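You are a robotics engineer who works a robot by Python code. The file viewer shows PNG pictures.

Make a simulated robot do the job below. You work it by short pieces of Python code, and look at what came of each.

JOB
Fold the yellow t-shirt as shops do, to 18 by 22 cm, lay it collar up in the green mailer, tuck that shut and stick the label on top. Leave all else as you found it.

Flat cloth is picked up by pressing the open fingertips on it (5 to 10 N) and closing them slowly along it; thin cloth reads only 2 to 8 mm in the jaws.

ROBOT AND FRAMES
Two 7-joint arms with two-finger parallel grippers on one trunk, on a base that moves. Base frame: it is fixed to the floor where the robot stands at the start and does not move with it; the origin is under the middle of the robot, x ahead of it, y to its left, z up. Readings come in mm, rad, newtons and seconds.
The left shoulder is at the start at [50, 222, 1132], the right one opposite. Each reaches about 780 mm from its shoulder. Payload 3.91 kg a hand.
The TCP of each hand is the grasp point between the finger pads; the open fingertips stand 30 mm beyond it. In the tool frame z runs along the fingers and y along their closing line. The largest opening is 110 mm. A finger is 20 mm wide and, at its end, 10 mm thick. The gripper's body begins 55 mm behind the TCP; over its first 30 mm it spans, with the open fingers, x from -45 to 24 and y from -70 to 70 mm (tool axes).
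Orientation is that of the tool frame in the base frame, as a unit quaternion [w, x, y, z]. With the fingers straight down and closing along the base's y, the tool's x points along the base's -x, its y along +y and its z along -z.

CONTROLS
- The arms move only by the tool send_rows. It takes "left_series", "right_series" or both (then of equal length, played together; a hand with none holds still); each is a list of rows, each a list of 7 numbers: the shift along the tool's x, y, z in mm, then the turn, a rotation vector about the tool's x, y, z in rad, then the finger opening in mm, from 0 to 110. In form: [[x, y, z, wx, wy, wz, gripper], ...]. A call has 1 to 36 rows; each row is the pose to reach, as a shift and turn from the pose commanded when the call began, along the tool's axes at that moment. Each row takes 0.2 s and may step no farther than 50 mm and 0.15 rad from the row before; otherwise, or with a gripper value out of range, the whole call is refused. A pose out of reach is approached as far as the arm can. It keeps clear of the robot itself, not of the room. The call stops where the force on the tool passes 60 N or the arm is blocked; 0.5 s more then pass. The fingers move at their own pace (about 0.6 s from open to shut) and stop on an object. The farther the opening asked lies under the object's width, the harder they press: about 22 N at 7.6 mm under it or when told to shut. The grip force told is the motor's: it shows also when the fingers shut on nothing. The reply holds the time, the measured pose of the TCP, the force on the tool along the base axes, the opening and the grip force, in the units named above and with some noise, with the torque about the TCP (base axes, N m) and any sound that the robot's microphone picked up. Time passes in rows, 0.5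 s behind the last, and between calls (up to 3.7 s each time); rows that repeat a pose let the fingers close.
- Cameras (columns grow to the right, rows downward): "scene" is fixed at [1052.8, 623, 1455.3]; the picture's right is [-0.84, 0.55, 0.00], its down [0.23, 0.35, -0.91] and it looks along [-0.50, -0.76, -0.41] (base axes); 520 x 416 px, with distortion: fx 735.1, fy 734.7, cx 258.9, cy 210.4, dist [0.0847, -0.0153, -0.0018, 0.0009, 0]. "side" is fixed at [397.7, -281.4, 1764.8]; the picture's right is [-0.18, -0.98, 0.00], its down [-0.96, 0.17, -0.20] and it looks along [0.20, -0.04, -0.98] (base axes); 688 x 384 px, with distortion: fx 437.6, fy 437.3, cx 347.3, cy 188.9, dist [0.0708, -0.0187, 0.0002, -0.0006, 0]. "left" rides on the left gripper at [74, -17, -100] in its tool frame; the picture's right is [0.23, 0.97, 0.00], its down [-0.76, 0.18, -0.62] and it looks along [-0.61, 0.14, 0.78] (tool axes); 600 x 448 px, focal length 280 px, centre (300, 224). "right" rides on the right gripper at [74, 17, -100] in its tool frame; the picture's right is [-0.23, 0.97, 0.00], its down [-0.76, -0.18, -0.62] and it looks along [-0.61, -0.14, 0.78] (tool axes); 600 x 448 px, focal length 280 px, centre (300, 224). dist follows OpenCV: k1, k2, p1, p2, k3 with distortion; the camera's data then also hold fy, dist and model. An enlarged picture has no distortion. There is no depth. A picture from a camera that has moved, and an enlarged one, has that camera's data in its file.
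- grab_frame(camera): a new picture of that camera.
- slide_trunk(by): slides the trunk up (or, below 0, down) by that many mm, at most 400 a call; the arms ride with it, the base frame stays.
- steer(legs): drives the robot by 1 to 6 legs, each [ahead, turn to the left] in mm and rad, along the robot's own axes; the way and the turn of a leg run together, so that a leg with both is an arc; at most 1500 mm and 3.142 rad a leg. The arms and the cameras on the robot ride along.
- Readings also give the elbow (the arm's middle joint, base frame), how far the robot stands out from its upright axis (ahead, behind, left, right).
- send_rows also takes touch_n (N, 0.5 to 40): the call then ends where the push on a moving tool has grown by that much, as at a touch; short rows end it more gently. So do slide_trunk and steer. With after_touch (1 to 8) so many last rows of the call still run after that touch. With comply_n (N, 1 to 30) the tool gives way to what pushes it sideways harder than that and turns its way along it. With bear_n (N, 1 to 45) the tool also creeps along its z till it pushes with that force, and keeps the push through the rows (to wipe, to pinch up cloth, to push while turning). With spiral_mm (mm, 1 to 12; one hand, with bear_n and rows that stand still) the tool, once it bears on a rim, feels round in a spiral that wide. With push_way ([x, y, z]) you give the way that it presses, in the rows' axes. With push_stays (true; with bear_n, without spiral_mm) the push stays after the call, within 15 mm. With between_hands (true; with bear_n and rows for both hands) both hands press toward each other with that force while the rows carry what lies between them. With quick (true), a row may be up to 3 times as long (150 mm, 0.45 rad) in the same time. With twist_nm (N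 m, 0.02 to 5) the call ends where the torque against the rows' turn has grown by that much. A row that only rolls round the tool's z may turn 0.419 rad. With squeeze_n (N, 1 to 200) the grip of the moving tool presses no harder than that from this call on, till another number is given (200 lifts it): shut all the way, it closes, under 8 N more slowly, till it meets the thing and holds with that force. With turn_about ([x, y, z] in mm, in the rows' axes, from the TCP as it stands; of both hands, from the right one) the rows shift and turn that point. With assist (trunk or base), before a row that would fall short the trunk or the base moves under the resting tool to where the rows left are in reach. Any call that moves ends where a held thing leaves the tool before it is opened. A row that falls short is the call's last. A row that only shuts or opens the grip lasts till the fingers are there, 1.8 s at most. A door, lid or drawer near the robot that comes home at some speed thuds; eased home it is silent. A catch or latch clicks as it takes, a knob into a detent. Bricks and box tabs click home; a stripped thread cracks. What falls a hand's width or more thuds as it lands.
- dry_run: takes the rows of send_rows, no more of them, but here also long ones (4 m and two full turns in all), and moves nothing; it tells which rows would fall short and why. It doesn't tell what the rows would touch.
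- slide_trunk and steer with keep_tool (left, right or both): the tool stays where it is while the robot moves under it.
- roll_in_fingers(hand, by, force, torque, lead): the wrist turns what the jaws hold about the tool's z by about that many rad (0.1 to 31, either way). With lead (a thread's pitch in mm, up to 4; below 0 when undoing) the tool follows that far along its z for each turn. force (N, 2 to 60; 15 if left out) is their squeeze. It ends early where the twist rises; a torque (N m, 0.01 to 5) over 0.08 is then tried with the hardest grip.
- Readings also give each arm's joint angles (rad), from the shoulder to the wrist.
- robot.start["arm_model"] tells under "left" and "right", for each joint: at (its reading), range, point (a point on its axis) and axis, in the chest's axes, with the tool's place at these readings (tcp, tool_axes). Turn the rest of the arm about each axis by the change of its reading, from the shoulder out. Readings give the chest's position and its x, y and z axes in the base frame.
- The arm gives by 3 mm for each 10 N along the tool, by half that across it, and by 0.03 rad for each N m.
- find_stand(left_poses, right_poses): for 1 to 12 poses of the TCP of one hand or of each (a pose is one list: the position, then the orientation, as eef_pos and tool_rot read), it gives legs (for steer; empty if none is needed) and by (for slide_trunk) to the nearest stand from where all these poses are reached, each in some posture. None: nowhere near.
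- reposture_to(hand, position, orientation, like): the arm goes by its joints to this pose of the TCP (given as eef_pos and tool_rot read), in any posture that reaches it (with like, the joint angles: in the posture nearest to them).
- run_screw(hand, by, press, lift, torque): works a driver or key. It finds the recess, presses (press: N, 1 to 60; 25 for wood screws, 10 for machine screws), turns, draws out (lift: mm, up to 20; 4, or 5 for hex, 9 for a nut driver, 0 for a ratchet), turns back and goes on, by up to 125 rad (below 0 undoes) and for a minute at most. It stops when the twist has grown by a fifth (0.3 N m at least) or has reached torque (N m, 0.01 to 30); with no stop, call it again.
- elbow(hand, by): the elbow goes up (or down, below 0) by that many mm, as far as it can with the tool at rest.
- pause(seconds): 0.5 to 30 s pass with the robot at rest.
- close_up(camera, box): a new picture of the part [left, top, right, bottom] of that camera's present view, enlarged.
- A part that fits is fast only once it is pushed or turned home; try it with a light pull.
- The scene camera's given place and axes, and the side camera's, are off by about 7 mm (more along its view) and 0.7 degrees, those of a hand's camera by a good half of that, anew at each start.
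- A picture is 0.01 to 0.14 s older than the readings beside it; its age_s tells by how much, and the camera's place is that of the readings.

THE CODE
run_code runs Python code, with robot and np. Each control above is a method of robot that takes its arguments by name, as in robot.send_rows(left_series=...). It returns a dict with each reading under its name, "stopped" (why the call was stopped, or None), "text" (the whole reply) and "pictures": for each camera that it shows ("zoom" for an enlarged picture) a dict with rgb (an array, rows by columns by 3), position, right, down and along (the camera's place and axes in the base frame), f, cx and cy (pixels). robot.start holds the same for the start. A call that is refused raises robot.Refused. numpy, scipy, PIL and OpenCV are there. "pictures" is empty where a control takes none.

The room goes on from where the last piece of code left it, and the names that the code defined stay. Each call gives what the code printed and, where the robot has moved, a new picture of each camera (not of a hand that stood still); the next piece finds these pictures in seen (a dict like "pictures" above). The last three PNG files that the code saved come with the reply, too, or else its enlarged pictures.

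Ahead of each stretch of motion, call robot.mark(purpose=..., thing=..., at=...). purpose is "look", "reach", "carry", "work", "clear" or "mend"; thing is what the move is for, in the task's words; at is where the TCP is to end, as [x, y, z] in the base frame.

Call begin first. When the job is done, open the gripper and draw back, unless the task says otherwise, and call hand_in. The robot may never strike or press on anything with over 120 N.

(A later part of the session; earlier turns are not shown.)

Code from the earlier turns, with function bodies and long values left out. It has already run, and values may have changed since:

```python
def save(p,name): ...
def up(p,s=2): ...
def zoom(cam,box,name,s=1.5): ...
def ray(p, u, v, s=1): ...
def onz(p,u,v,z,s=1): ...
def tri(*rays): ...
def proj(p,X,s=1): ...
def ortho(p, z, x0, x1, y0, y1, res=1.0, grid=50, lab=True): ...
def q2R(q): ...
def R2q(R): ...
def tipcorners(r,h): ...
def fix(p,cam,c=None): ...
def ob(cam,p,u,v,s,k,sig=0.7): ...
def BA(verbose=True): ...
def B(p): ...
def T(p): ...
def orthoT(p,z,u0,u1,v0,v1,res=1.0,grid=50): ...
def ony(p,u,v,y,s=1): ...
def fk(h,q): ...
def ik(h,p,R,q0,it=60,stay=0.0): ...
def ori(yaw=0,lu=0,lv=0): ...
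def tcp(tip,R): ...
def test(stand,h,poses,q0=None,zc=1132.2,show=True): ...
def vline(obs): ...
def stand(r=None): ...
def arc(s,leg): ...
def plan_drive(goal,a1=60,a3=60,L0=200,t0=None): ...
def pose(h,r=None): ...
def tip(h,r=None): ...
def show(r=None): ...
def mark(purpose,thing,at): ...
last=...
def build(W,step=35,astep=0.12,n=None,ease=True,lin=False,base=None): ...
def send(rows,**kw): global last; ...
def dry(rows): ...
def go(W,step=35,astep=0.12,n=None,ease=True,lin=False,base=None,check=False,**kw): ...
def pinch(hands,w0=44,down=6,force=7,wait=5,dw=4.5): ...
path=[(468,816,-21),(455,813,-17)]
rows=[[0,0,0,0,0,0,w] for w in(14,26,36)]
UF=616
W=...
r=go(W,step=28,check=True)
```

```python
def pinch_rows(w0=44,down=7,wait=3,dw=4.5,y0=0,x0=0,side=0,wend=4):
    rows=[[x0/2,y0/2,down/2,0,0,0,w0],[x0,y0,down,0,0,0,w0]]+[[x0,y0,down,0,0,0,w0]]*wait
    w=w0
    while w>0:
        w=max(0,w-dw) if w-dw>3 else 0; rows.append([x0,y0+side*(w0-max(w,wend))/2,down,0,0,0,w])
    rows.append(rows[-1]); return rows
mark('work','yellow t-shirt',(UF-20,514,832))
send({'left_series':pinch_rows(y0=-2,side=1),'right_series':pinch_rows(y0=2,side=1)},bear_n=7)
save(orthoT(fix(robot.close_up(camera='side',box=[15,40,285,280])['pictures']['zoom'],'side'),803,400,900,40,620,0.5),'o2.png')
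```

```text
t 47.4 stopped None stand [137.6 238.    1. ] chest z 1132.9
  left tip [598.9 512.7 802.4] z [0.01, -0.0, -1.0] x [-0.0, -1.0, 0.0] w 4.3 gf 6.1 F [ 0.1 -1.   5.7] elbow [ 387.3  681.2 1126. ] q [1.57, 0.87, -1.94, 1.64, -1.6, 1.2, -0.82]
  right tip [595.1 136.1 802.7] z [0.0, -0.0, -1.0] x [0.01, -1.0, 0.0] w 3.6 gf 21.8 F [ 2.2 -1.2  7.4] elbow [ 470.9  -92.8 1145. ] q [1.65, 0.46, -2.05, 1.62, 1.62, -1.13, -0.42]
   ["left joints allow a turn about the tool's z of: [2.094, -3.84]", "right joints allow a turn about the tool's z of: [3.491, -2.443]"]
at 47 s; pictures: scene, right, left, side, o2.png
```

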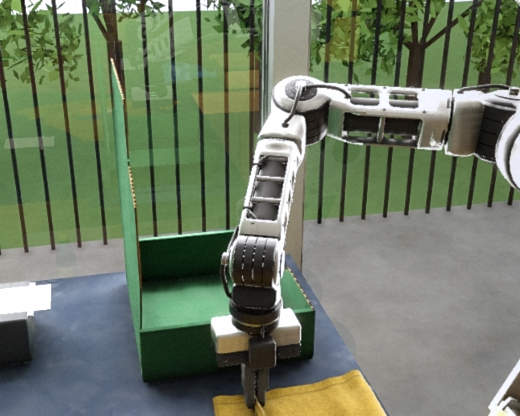

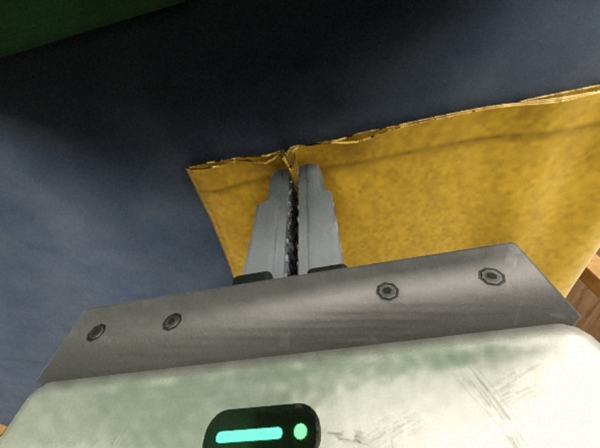

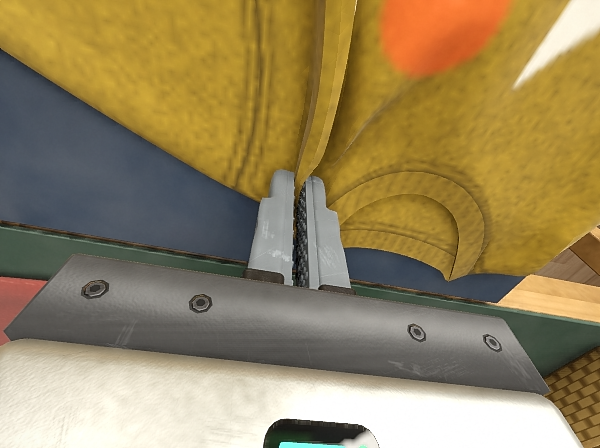

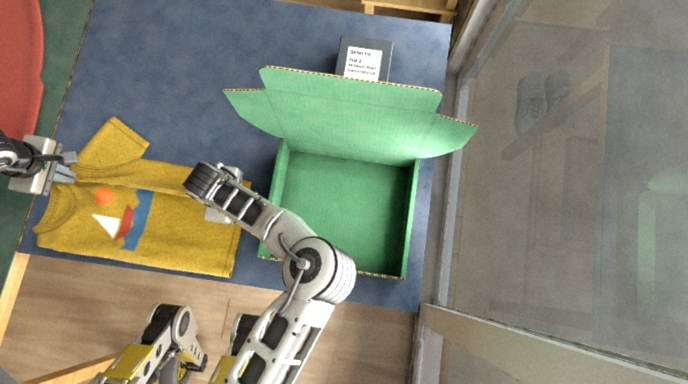

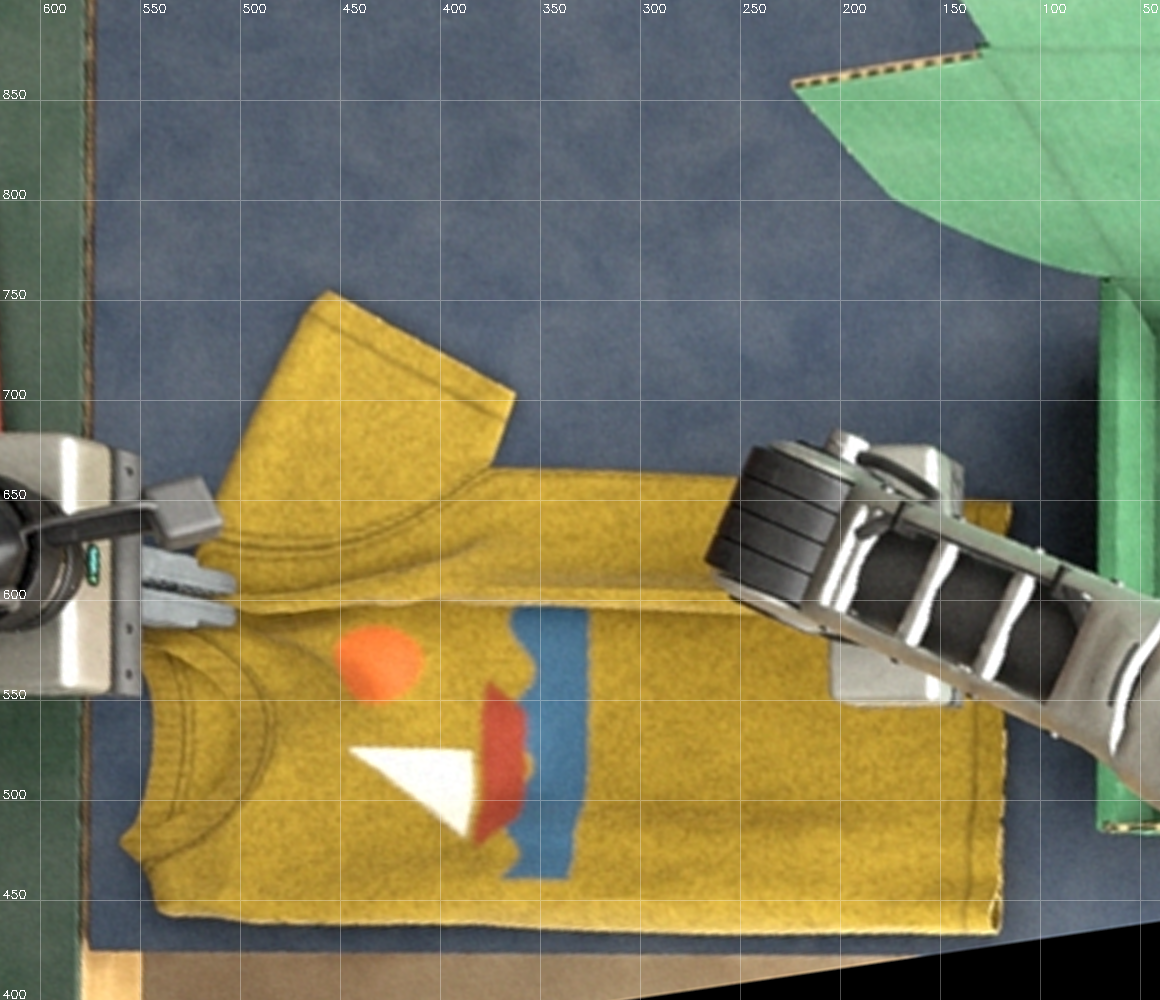

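```python
z1=zoom('right',[235,115,345,200],'z1.png',1.8)
z2=zoom('left',[230,90,400,220],'z2.png',1.8)
```

```text
at 47 s; pictures: z1.png, z2.png
```

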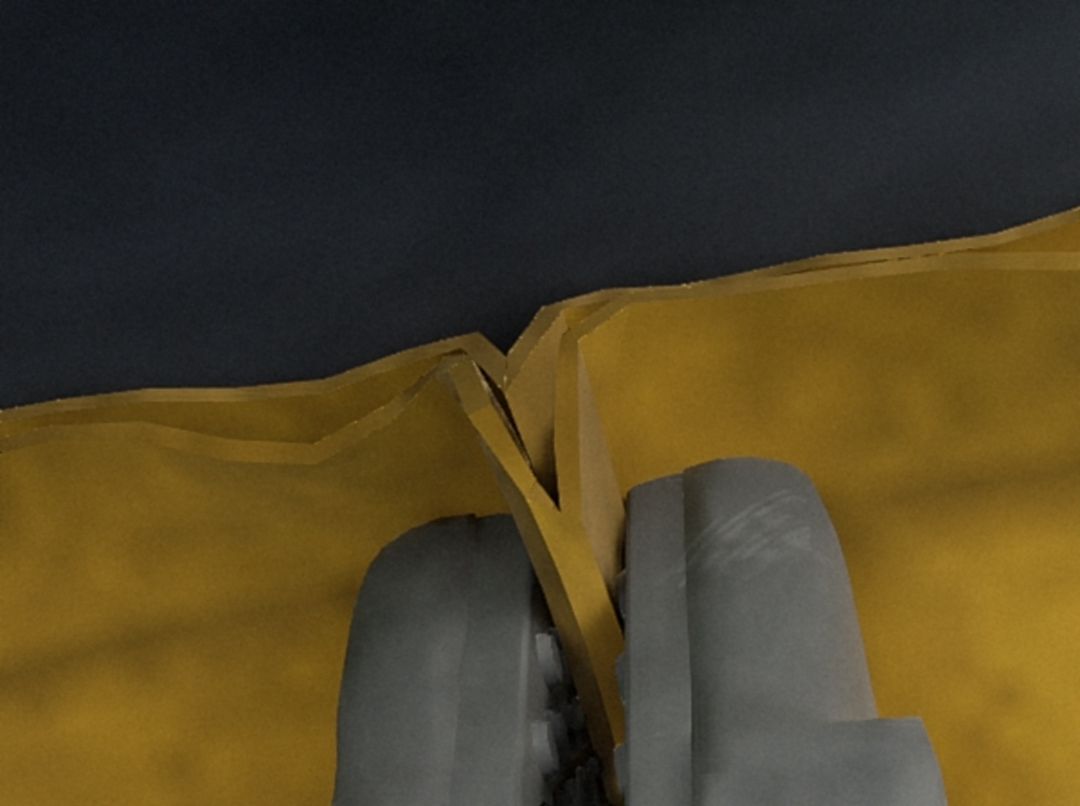

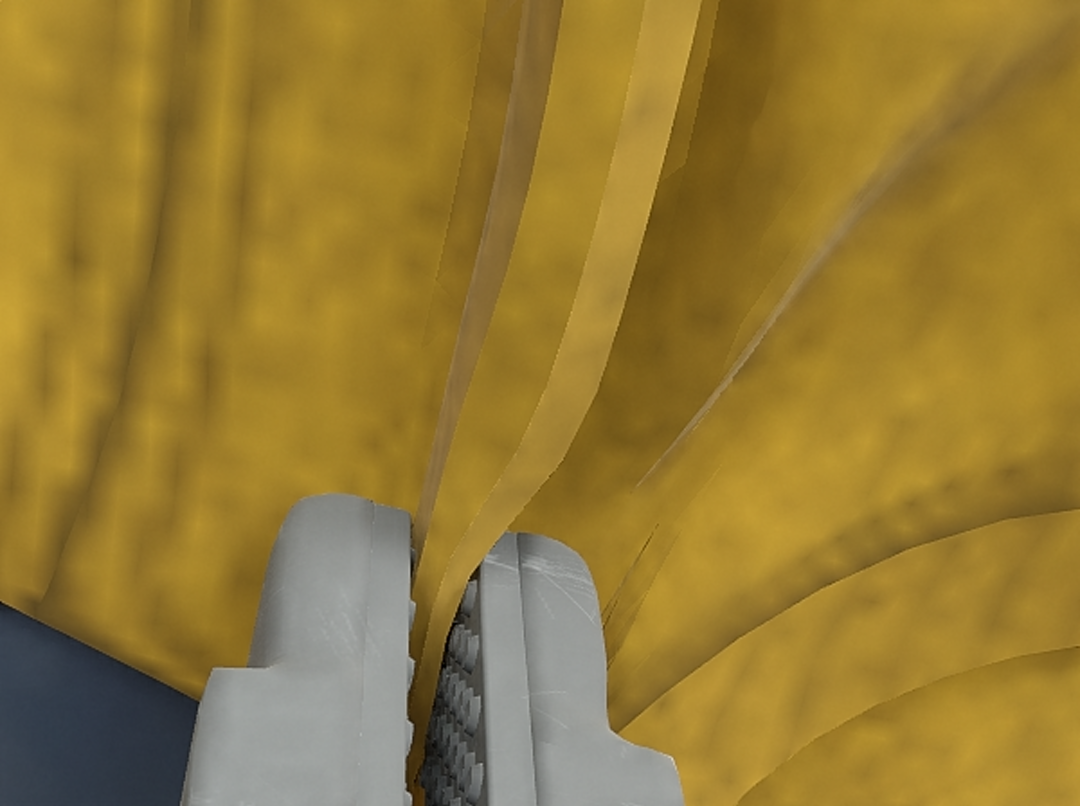

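```python
path=[(590,830,2),(575,864,5)]
W={'left':[((u+2,514,z),ori(90,l),0) for u,z,l in path],'right':[((u-2,134,z),ori(90,l),0) for u,z,l in path]}
mark('work','yellow t-shirt',(455,514,992))
go(W,step=18)
z1=zoom('right',[200,80,380,215],'z1.png',1.8)
```

```text
rows 6
t 49.0 stopped None stand [137.6 238.    1. ] chest z 1132.9
  left tip [576.1 514.5 860.9] z [-0.09, -0.0, -1.0] x [-0.0, -1.0, 0.0] w 4.1 gf 5.7 F [-0.4  0.7  0. ] elbow [ 376.8  690.3 1148. ] q [1.68, 0.92, -1.89, 1.7, -1.47, 1.4, -0.84]
  right tip [571.3 132.9 860.5] z [-0.09, 0.01, -1.0] x [-0.0, -1.0, -0.01] w 3.4 gf 21.8 F [ 0.3  1.2 -2.2] elbow [ 460.9 -109.9 1169. ] q [1.74, 0.52, -1.96, 1.7, 1.77, -1.28, -0.45]
   ["left joints allow a turn about the tool's z of: [2.094, -3.84]", "right joints allow a turn about the tool's z of: [3.665, -2.443]"]
at 49 s; pictures: scene, right, left, side, z1.png
```

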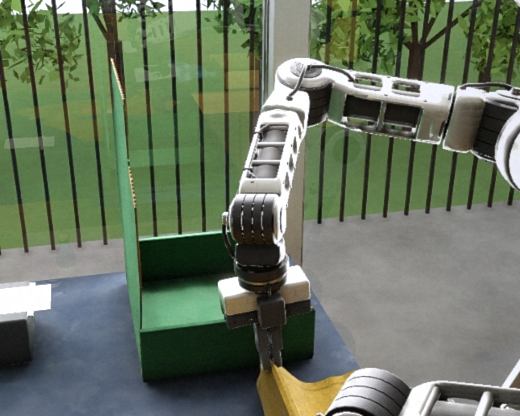

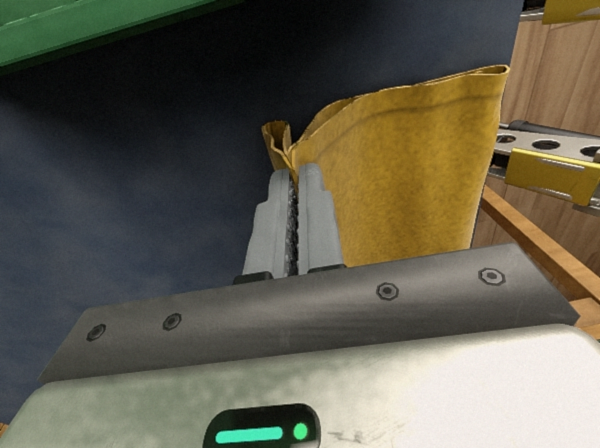

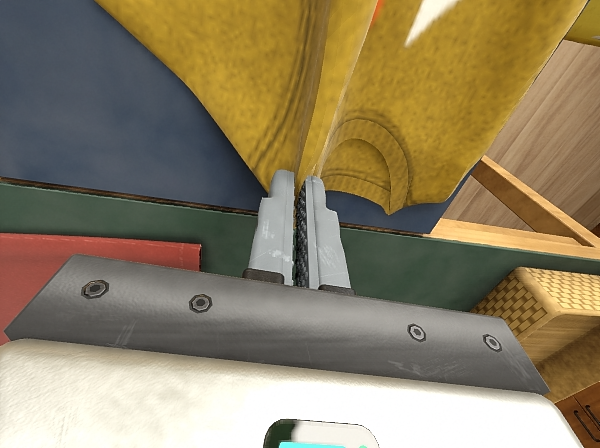

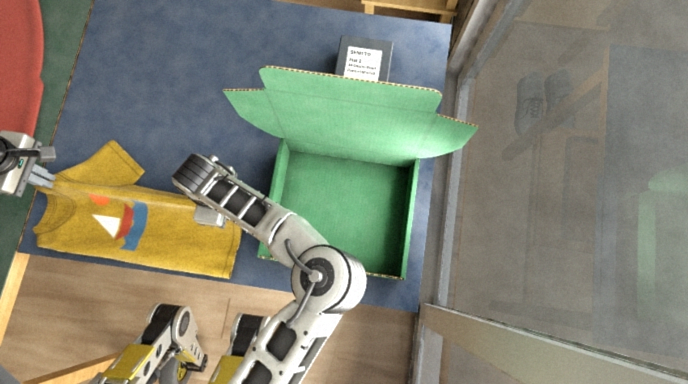

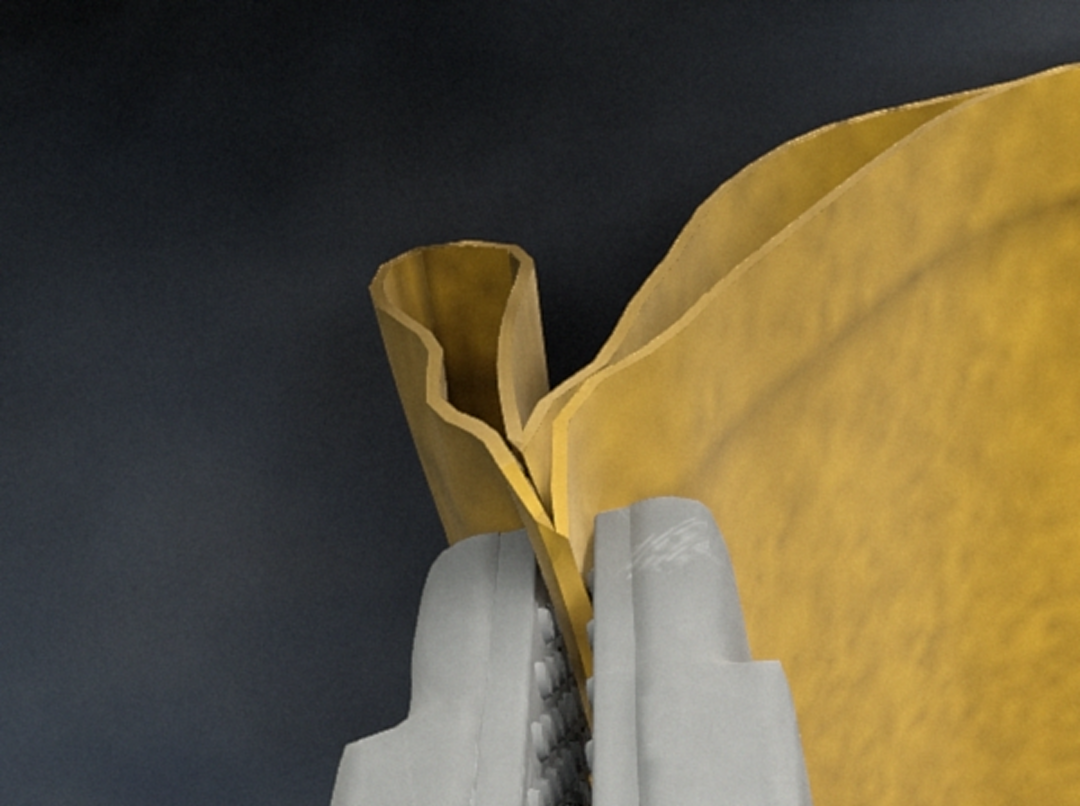

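```python
path=[(535,917,11),(485,952,17),(440,964,22)]
W={'left':[((u+2,515,z),ori(90,l),0) for u,z,l in path],'right':[((u-2,133,z),ori(90,l),0) for u,z,l in path]}
r=go(W,step=20,check=True)
if 'every row is in reach' in r['text']:
    go(W,step=20)
    z1=zoom('right',[150,20,450,245],'z1.png',1.8)
    z2=zoom('left',[130,0,430,225],'z2.png',1.8)
    z3=zoom('side',[0,160,260,310],'z3.png',1.8)
```

```text
rows 11
DRY every row is in reach
rows 11
t 52.0 stopped None stand [137.6 238.    1. ] chest z 1132.1
  left tip [442.8 514.3 964.2] z [-0.38, -0.0, -0.93] x [0.0, -1.0, 0.0] w 4.1 gf 5.2 F [-0.7 -0.8  0.5] elbow [ 324.6  722.  1175. ] q [1.89, 1.11, -1.83, 2.02, -1.13, 1.78, -0.67]
  right tip [438.3 134.1 964.2] z [-0.37, -0.0, -0.93] x [-0.0, -1.0, 0.01] w 3.4 gf 22.5 F [ 0.7  0.8 -3.4] elbow [ 435.6 -137.7 1213. ] q [1.92, 0.63, -1.84, 2.0, 2.17, -1.5, -0.28]
   ["left joints allow a turn about the tool's z of: [2.269, -3.84]", "right joints allow a turn about the tool's z of: [3.84, -2.967]"]
at 53 s; pictures: scene, right, left, side, z1.png, z2.png, z3.png
```

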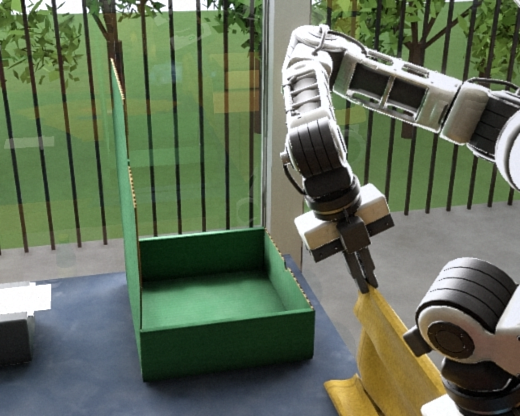

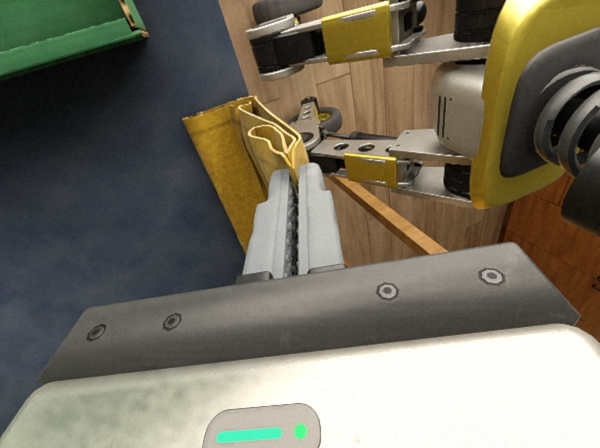

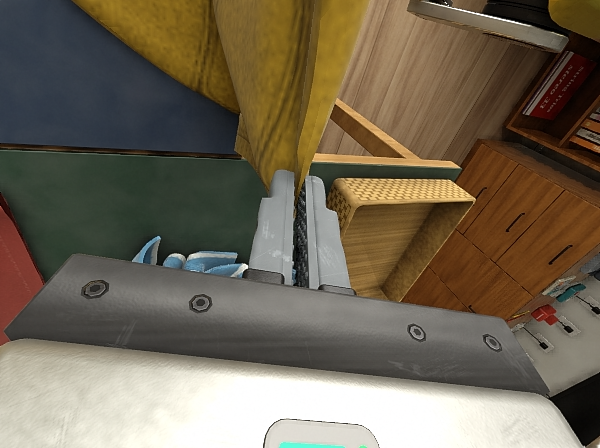

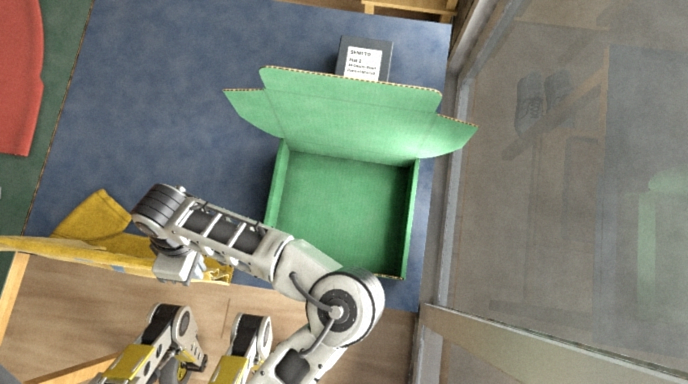

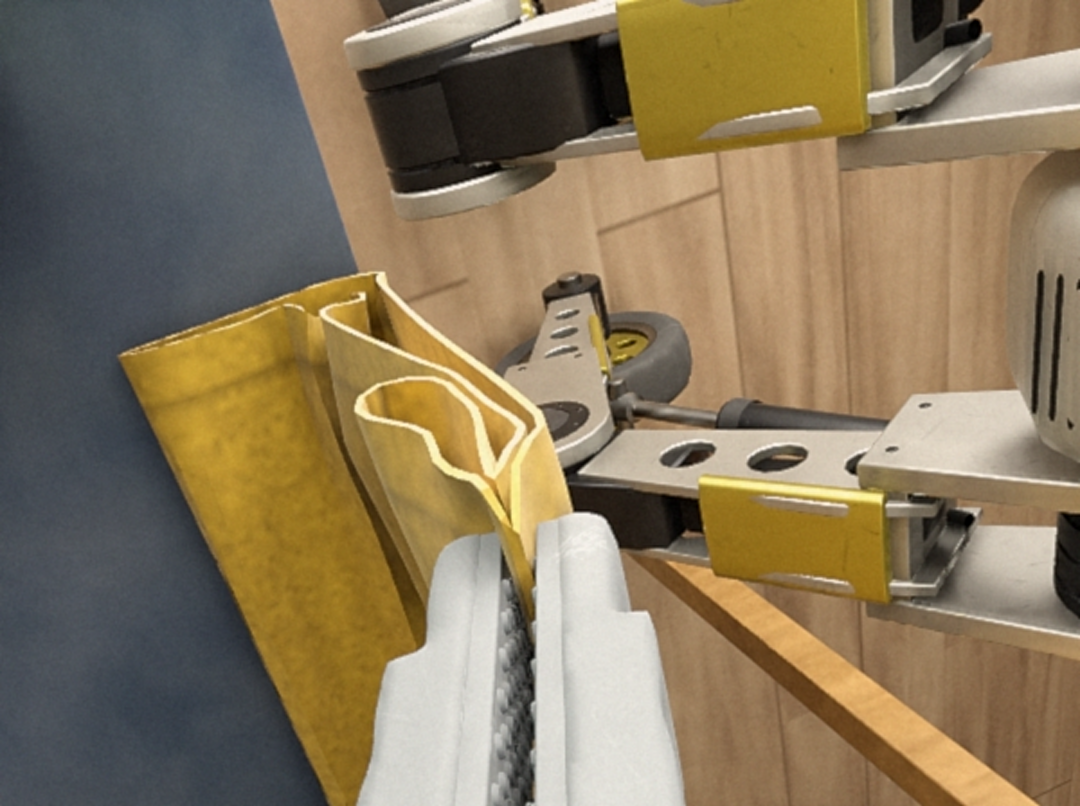

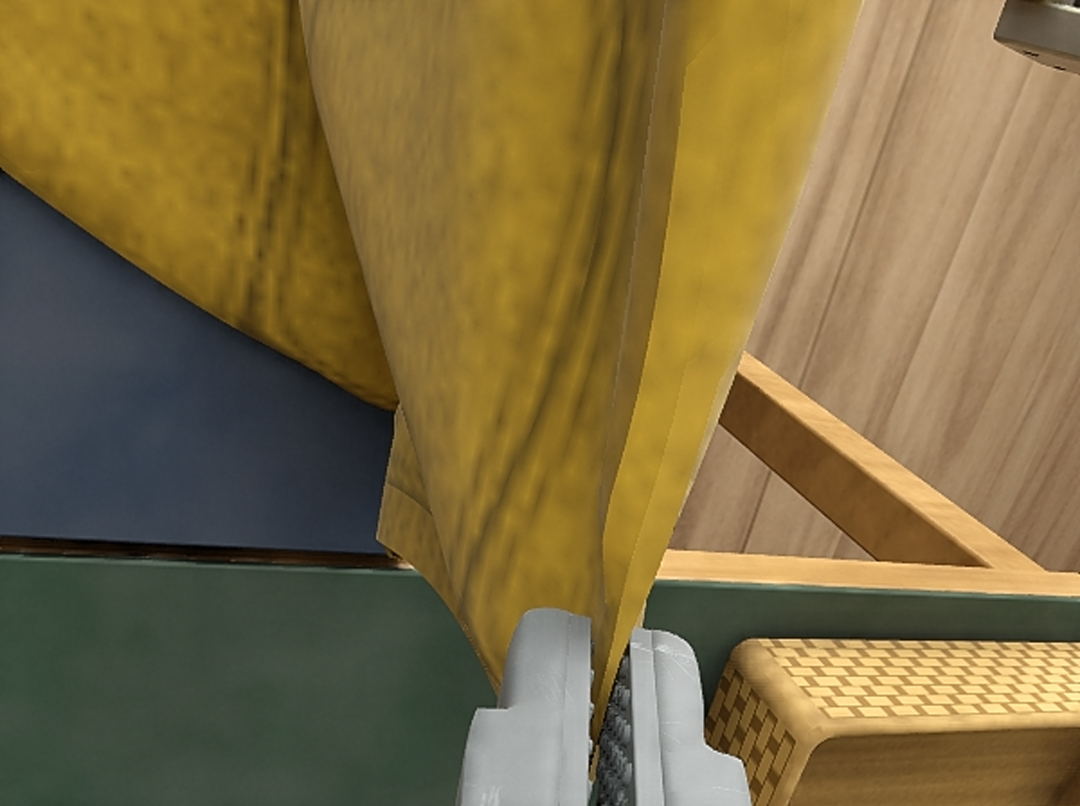

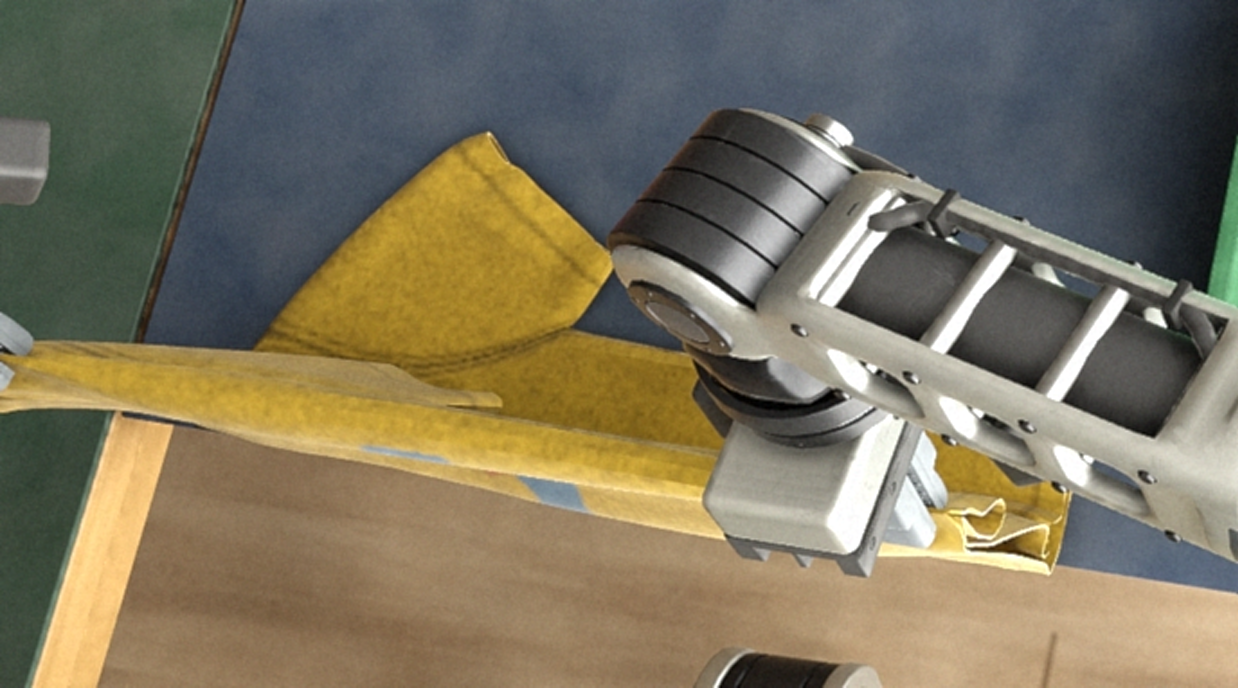

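```python
p=fix(z3,'side')
print('near sleeve tip',T(onz(p,488,132,805,1.8)),'armpit',T(onz(p,571,328,805,1.8)),'cuff low',T(onz(p,612,255,805,1.8)))
print('hem fold',T(onz(p,1052,573,803,1.8)),'hem seam',T(onz(p,1071,487,803,1.8)))
for z in (810,820,830): print('far tip',T(onz(p,395,366,z,1.8)),'cuff',T(onz(p,499,400,z+50,1.8)))
pr=fix(z1,'right');print('seam',T(onz(pr,120,356,803,1.8)),'fold',T(onz(pr,383,271,803,1.8)))
print(tri(ray(p,1052,573,1.8),ray(pr,383,271,1.8))[1],T(tri(ray(p,1052,573,1.8),ray(pr,383,271,1.8))[0]))
```

```text
near sleeve tip [584.9 435.3 805. ] armpit [496.9 370.9 805. ] cuff low [534.3 360.  805. ]
hem fold [417.5 118.9 803. ] hem seam [458.  117.9 803. ]
far tip [466.7 447.1 810. ] cuff [458.6 366.4 860. ]
far tip [466.7 441.1 820. ] cuff [458.7 360.9 870. ]
far tip [466.7 435.1 830. ] cuff [458.7 355.5 880. ]
seam [488.3 117.8 803. ] fold [416.2 119.5 803. ]
[0.5, 0.5] [417.6 117.7 809.4]
at 53 s; pictures: none, as the robot has not moved
```

```python
path=[(472,955,23),(512,924,25),(552,876,25),(578,836,25),(588,817,25)]
W={'left':[((u+4*(i+1)/5,515.5,z),ori(90,l),0) for i,(u,z,l) in enumerate(path)],'right':[((u-4*(i+1)/5,133,z),ori(90,l),0) for i,(u,z,l) in enumerate(path)]}
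r=go(W,step=20,check=True)
if 'every row is in reach' in r['text']:
    mark('work','yellow t-shirt',(604,515,844))
    go(W,step=20)
    save(orthoT(fix(robot.close_up(camera='side',box=[15,80,285,290])['pictures']['zoom'],'side'),808,380,750,40,620,0.5),'o2.png')
    z1=zoom('right',[220,20,520,245],'z1.png',1.8)
    z2=zoom('left',[200,0,600,300],'z2.png',1.6)
```

```text
rows 13
DRY every row is in reach
rows 13
t 56.2 stopped None stand [137.6 238.    1. ] chest z 1133.3
  left tip [591.7 516.5 816.7] z [-0.42, -0.0, -0.91] x [0.0, -1.0, 0.0] w 4.1 gf 5.9 F [-0.7 -1.4  0.7] elbow [ 435.3  624.8 1114. ] q [1.52, 0.62, -1.91, 1.14, -1.25, 1.61, -1.12]
  right tip [584.4 133.2 815.9] z [-0.42, 0.0, -0.91] x [-0.0, -1.0, -0.0] w 3.4 gf 21.9 F [-1.1 -0.2 -1.8] elbow [ 482.8  -53.7 1118. ] q [1.54, 0.32, -1.96, 1.16, 2.03, -1.5, -0.8]
   ["left joints allow a turn about the tool's z of: [1.92, -4.189]", "right joints allow a turn about the tool's z of: [4.014, -2.269]"]
at 56 s; pictures: scene, right, left, side, o2.png, z1.png, z2.png
```

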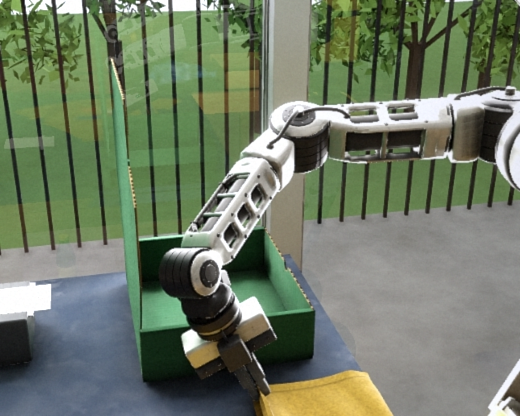

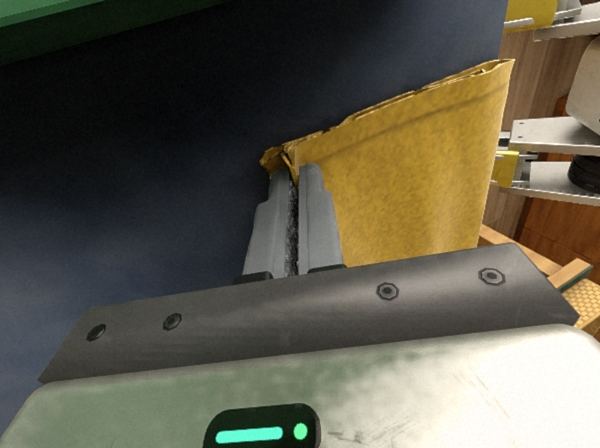

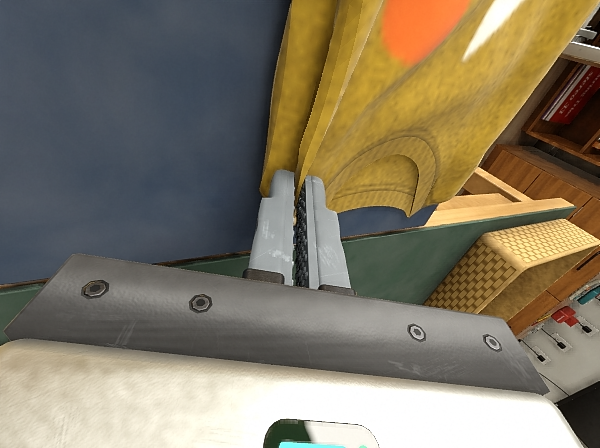

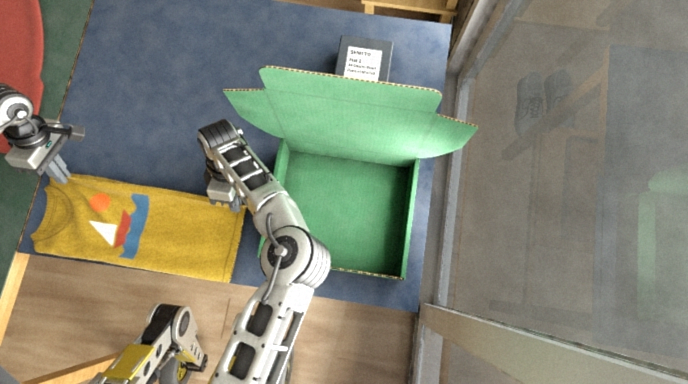

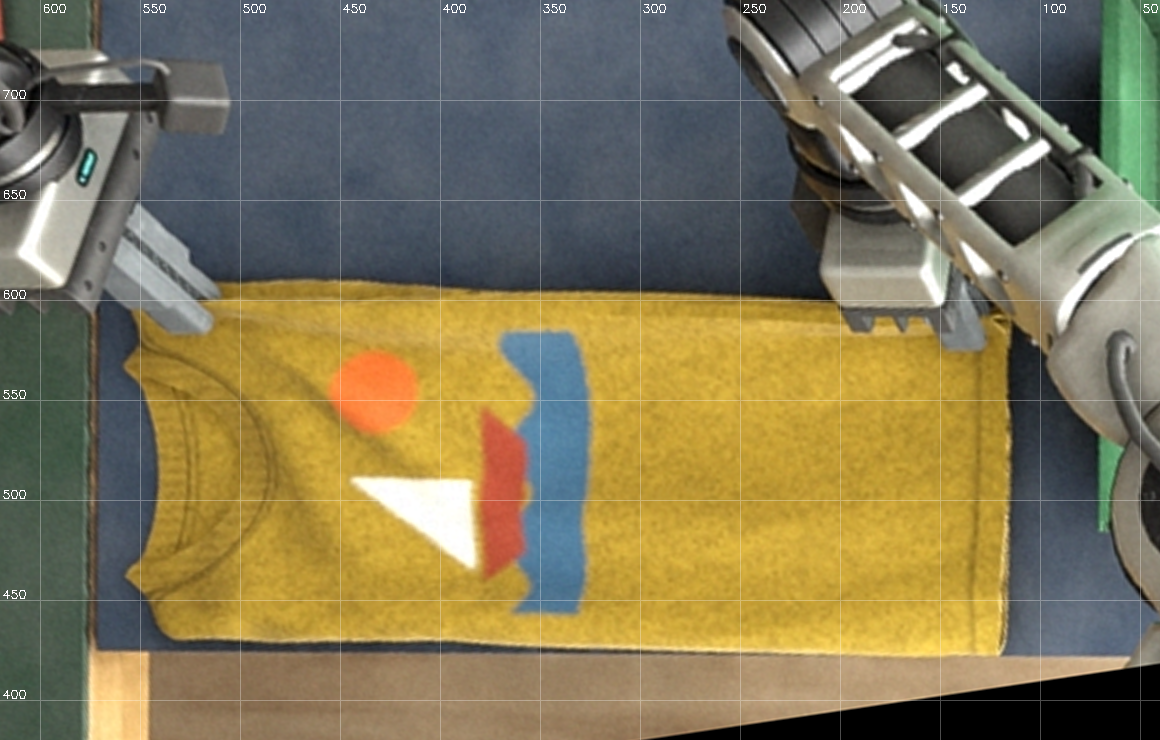

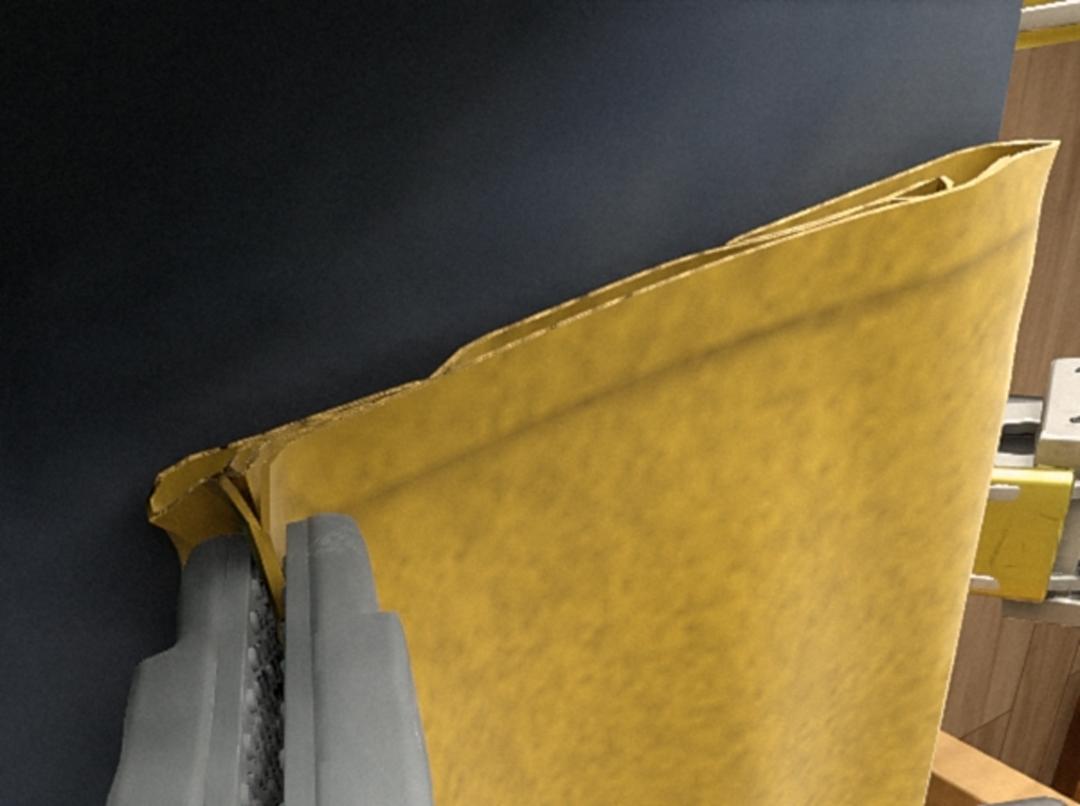

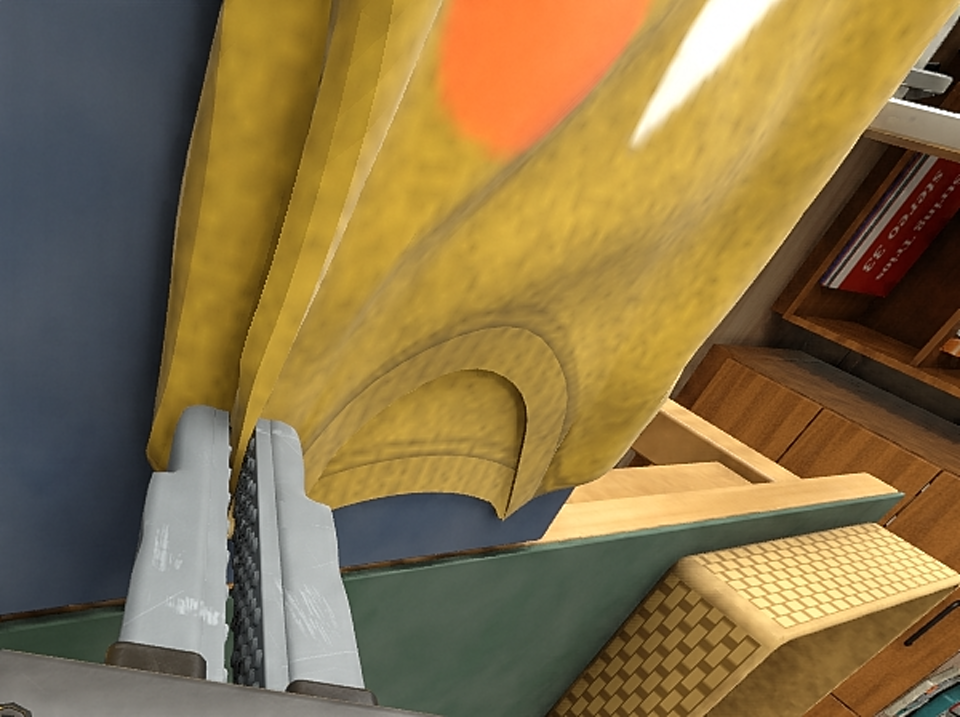

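```python
mark('clear','yellow t-shirt',(606,516,850))
rr=[[0,0,-2*(i+1),0,0,0,w] for i,w in enumerate((14,26,36))]
send({'left_series':rr,'right_series':rr})
save(orthoT(fix(robot.close_up(camera='side',box=[15,80,285,290])['pictures']['zoom'],'side'),808,380,750,40,620,0.5),'o2.png')
z1=zoom('right',[220,20,520,245],'z1.png',1.8)
z2=zoom('left',[200,0,600,300],'z2.png',1.6)
ql=last['left_joint angles'];qr=last['right_joint angles']
for hd in(0,12,22):
    S=(137.6,238,hd);print(S)
    a=test(S,'left',[((590,420,880),ori(45,10)),((590,328,806),ori(0,4)),((590,328,1115),ori(0,4))],q0=ql)
    b=test(S,'right',[((500,220,880),ori(45,0)),((442,328,806),ori(0,-10)),((442,328,1115),ori(0,-10))],q0=qr)
for S in((230,110,-35),(220,130,-30),(250,120,-25)):
    print(S)
    test(S,'left',[((672,10,1115),ori(0,0,-10)),((672,30,1020),ori(0,0,-15)),((672,-182,822),ori(0,0,-10))],q0=a)
    test(S,'right',[((524,10,1115),ori(0,-10,-10)),((524,30,1020),ori(0,-10,-15)),((524,-182,822),ori(0,-10,-10))],q0=b)
```

```text
t 57.2 stopped None stand [137.6 238.    1. ] chest z 1133.2
  left tip [594.1 516.1 822. ] z [-0.42, -0.0, -0.91] x [0.0, -1.0, -0.0] w 36.0 gf 0.0 F [ 0.1 -1.   1. ] elbow [ 436.   622.9 1116. ] q [1.53, 0.62, -1.91, 1.13, -1.25, 1.62, -1.12]
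  right tip [586.2 132.5 821.2] z [-0.42, 0.0, -0.91] x [-0.0, -1.0, -0.0] w 36.5 gf 0.1 F [-1.6 -0.8 -2.9] elbow [ 483.1  -54.7 1120. ] q [1.55, 0.32, -1.95, 1.16, 2.03, -1.52, -0.8]
   ["left joints allow a turn about the tool's z of: [1.92, -4.189]", "right joints allow a turn about the tool's z of: [4.014, -2.269]"]
(137.6, 238, 0)
left (590, 420, 880) err 0 0.00 [1.66, 0.66, -1.81, 1.56, -1.36, 1.49, -1.49] elbow [ 434.   627.4 1149. ]
left (590, 328, 806) err 0 0.00 [1.51, 0.43, -1.84, 1.53, -1.55, 1.31, -2.05] elbow [ 465.4  566.2 1109.6]
left (590, 328, 1115) err 0 0.00 [2.02, 0.38, -1.56, 1.35, -1.14, 1.86, -2.11] elbow [ 443.3  553.2 1254.4]
right (500, 220, 880) err 0 0.00 [1.91, 0.25, -2.03, 1.89, 1.79, -1.12, 0.73] elbow [ 467.   -40.5 1220.4]
right (442, 328, 806) err 0 0.00 [1.82, -0.24, -2.12, 1.8, 1.51, -1.0, 2.04] elbow [ 466.7  102.5 1191.8]
right (442, 328, 1115) err 0 0.00 [2.3, -0.01, -1.55, 1.64, 2.12, -1.54, 1.65] elbow [ 409.3   39.3 1330.4]
(137.6, 238, 12)
left (590, 420, 880) err 0 0.00 [1.62, 0.32, -1.78, 1.3, -1.35, 1.53, -1.62] elbow [ 406.6  599.7 1142.8]
left (590, 328, 806) err 0 0.00 [1.48, 0.12, -1.81, 1.26, -1.53, 1.35, -2.21] elbow [ 426.8  542.3 1100.3]
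left (590, 328, 1115) err 0 0.00 [1.98, 0.06, -1.52, 1.06, -1.18, 1.88, -2.28] elbow [ 407.1  521.7 1253.2]
right (500, 220, 880) err 0 0.00 [1.95, 0.5, -2.1, 2.09, 1.71, -1.12, 0.89] elbow [ 507.5  -41.1 1223.1]
right (442, 328, 806) err 0 0.00 [1.78, -0.02, -2.12, 1.96, 1.4, -1.08, 2.22] elbow [ 514.5  114.7 1182.8]
right (442, 328, 1115) err 0 0.00 [2.29, 0.18, -1.58, 1.8, 2.12, -1.58, 1.81] elbow [ 457.    44.2 1328.4]
(137.6, 238, 22)
left (590, 420, 880) err 0 0.00 [1.59, 0.03, -1.75, 1.02, -1.36, 1.57, -1.76] elbow [ 381.1  564.4 1135.5]
left (590, 328, 806) err 0 0.00 [1.45, -0.15, -1.8, 1.0, -1.51, 1.38, -2.37] elbow [ 392.5  510.9 1093.3]
left (590, 328, 1115) err 0 0.00 [1.99, -0.23, -1.49, 0.74, -1.23, 1.91, -2.48] elbow [ 374.6  479.2 1249. ]
right (500, 220, 880) err 0 0.00 [1.99, 0.73, -2.16, 2.25, 1.64, -1.15, 1.01] elbow [ 537.9  -41.3 1217.2]
right (442, 328, 806) err 0 0.00 [1.73, 0.17, -2.12, 2.09, 1.31, -1.16, 2.36] elbow [ 552.6  129.1 1169.9]
right (442, 328, 1115) err 0 0.00 [2.29, 0.35, -1.57, 1.92, 2.12, -1.63, 1.95] elbow [ 498.4   55.3 1320.7]
(230, 110, -35)
left (672, 10, 1115) err 0 0.00 [2.09, 0.57, -1.64, 1.55, -1.13, 1.97, -1.52] elbow [ 667.6  251.6 1260. ]
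left (672, 30, 1020) err 0 0.00 [1.95, 0.64, -1.74, 1.73, -1.24, 1.85, -1.46] elbow [ 682.9  261.4 1221.7]
left (672, -182, 822) err 0 0.00 [1.49, -0.11, -1.84, 0.71, -1.45, 1.51, -1.72] elbow [ 609.1   54.3 1102.5]
right (524, 10, 1115) err 0 0.00 [2.06, 0.16, -1.37, 1.77, 2.03, -1.49, 1.11] elbow [ 341.8 -272.1 1274.7]
right (524, 30, 1020) err 0 0.00 [1.89, 0.16, -1.51, 1.94, 1.84, -1.25, 1.21] elbow [ 358.  -285.1 1227. ]
right (524, -182, 822) err 0 0.00 [1.55, 0.63, -1.87, 1.89, 1.48, -1.03, 0.68] elbow [ 258.5 -375.7 1121.1]
(220, 130, -30)
left (672, 10, 1115) err 0 0.00 [2.04, 0.38, -1.62, 1.34, -1.18, 1.97, -1.62] elbow [ 639.3  249.8 1260.6]
left (672, 30, 1020) err 0 0.00 [1.91, 0.44, -1.71, 1.52, -1.27, 1.85, -1.56] elbow [ 656.8  261.2 1220.9]
left (672, -182, 822) err 10 0.05 [1.39, -0.36, -1.57, 0.31, -1.75, 1.54, -1.93] elbow [ 543.7   56.7 1083.8]
right (524, 10, 1115) err 0 0.00 [2.05, 0.28, -1.39, 1.82, 2.02, -1.51, 1.11] elbow [ 342.5 -271.4 1269.8]
right (524, 30, 1020) err 0 0.00 [1.88, 0.3, -1.52, 1.99, 1.83, -1.27, 1.21] elbow [ 357.3 -284.6 1221.8]
right (524, -182, 822) err 0 0.00 [1.53, 0.77, -1.85, 1.91, 1.48, -1.05, 0.64] elbow [ 252.3 -368.1 1118.1]
(250, 120, -25)
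left (672, 10, 1115) err 0 0.00 [2.05, 0.29, -1.58, 1.38, -1.14, 1.95, -1.58] elbow [ 651.9  252.  1264.9]
left (672, 30, 1020) err 0 0.00 [1.91, 0.35, -1.69, 1.56, -1.24, 1.84, -1.51] elbow [ 670.1  261.7 1224.9]
left (672, -182, 822) err 13 0.06 [1.38, -0.36, -1.57, 0.53, -1.77, 1.56, -1.81] elbow [ 578.2   75.5 1080. ]
right (524, 10, 1115) err 0 0.00 [2.09, 0.39, -1.37, 1.99, 2.07, -1.49, 1.26] elbow [ 381.6 -291.8 1276. ]
right (524, 30, 1020) err 0 0.00 [1.92, 0.4, -1.52, 2.17, 1.83, -1.25, 1.38] elbow [ 400.2 -301.9 1230.8]
right (524, -182, 822) err 0 0.00 [1.56, 0.96, -1.92, 2.12, 1.38, -1.03, 0.76] elbow [ 271.8 -392.3 1123.5]
at 57 s; pictures: scene, right, left, side, o2.png, z1.png, z2.png
```

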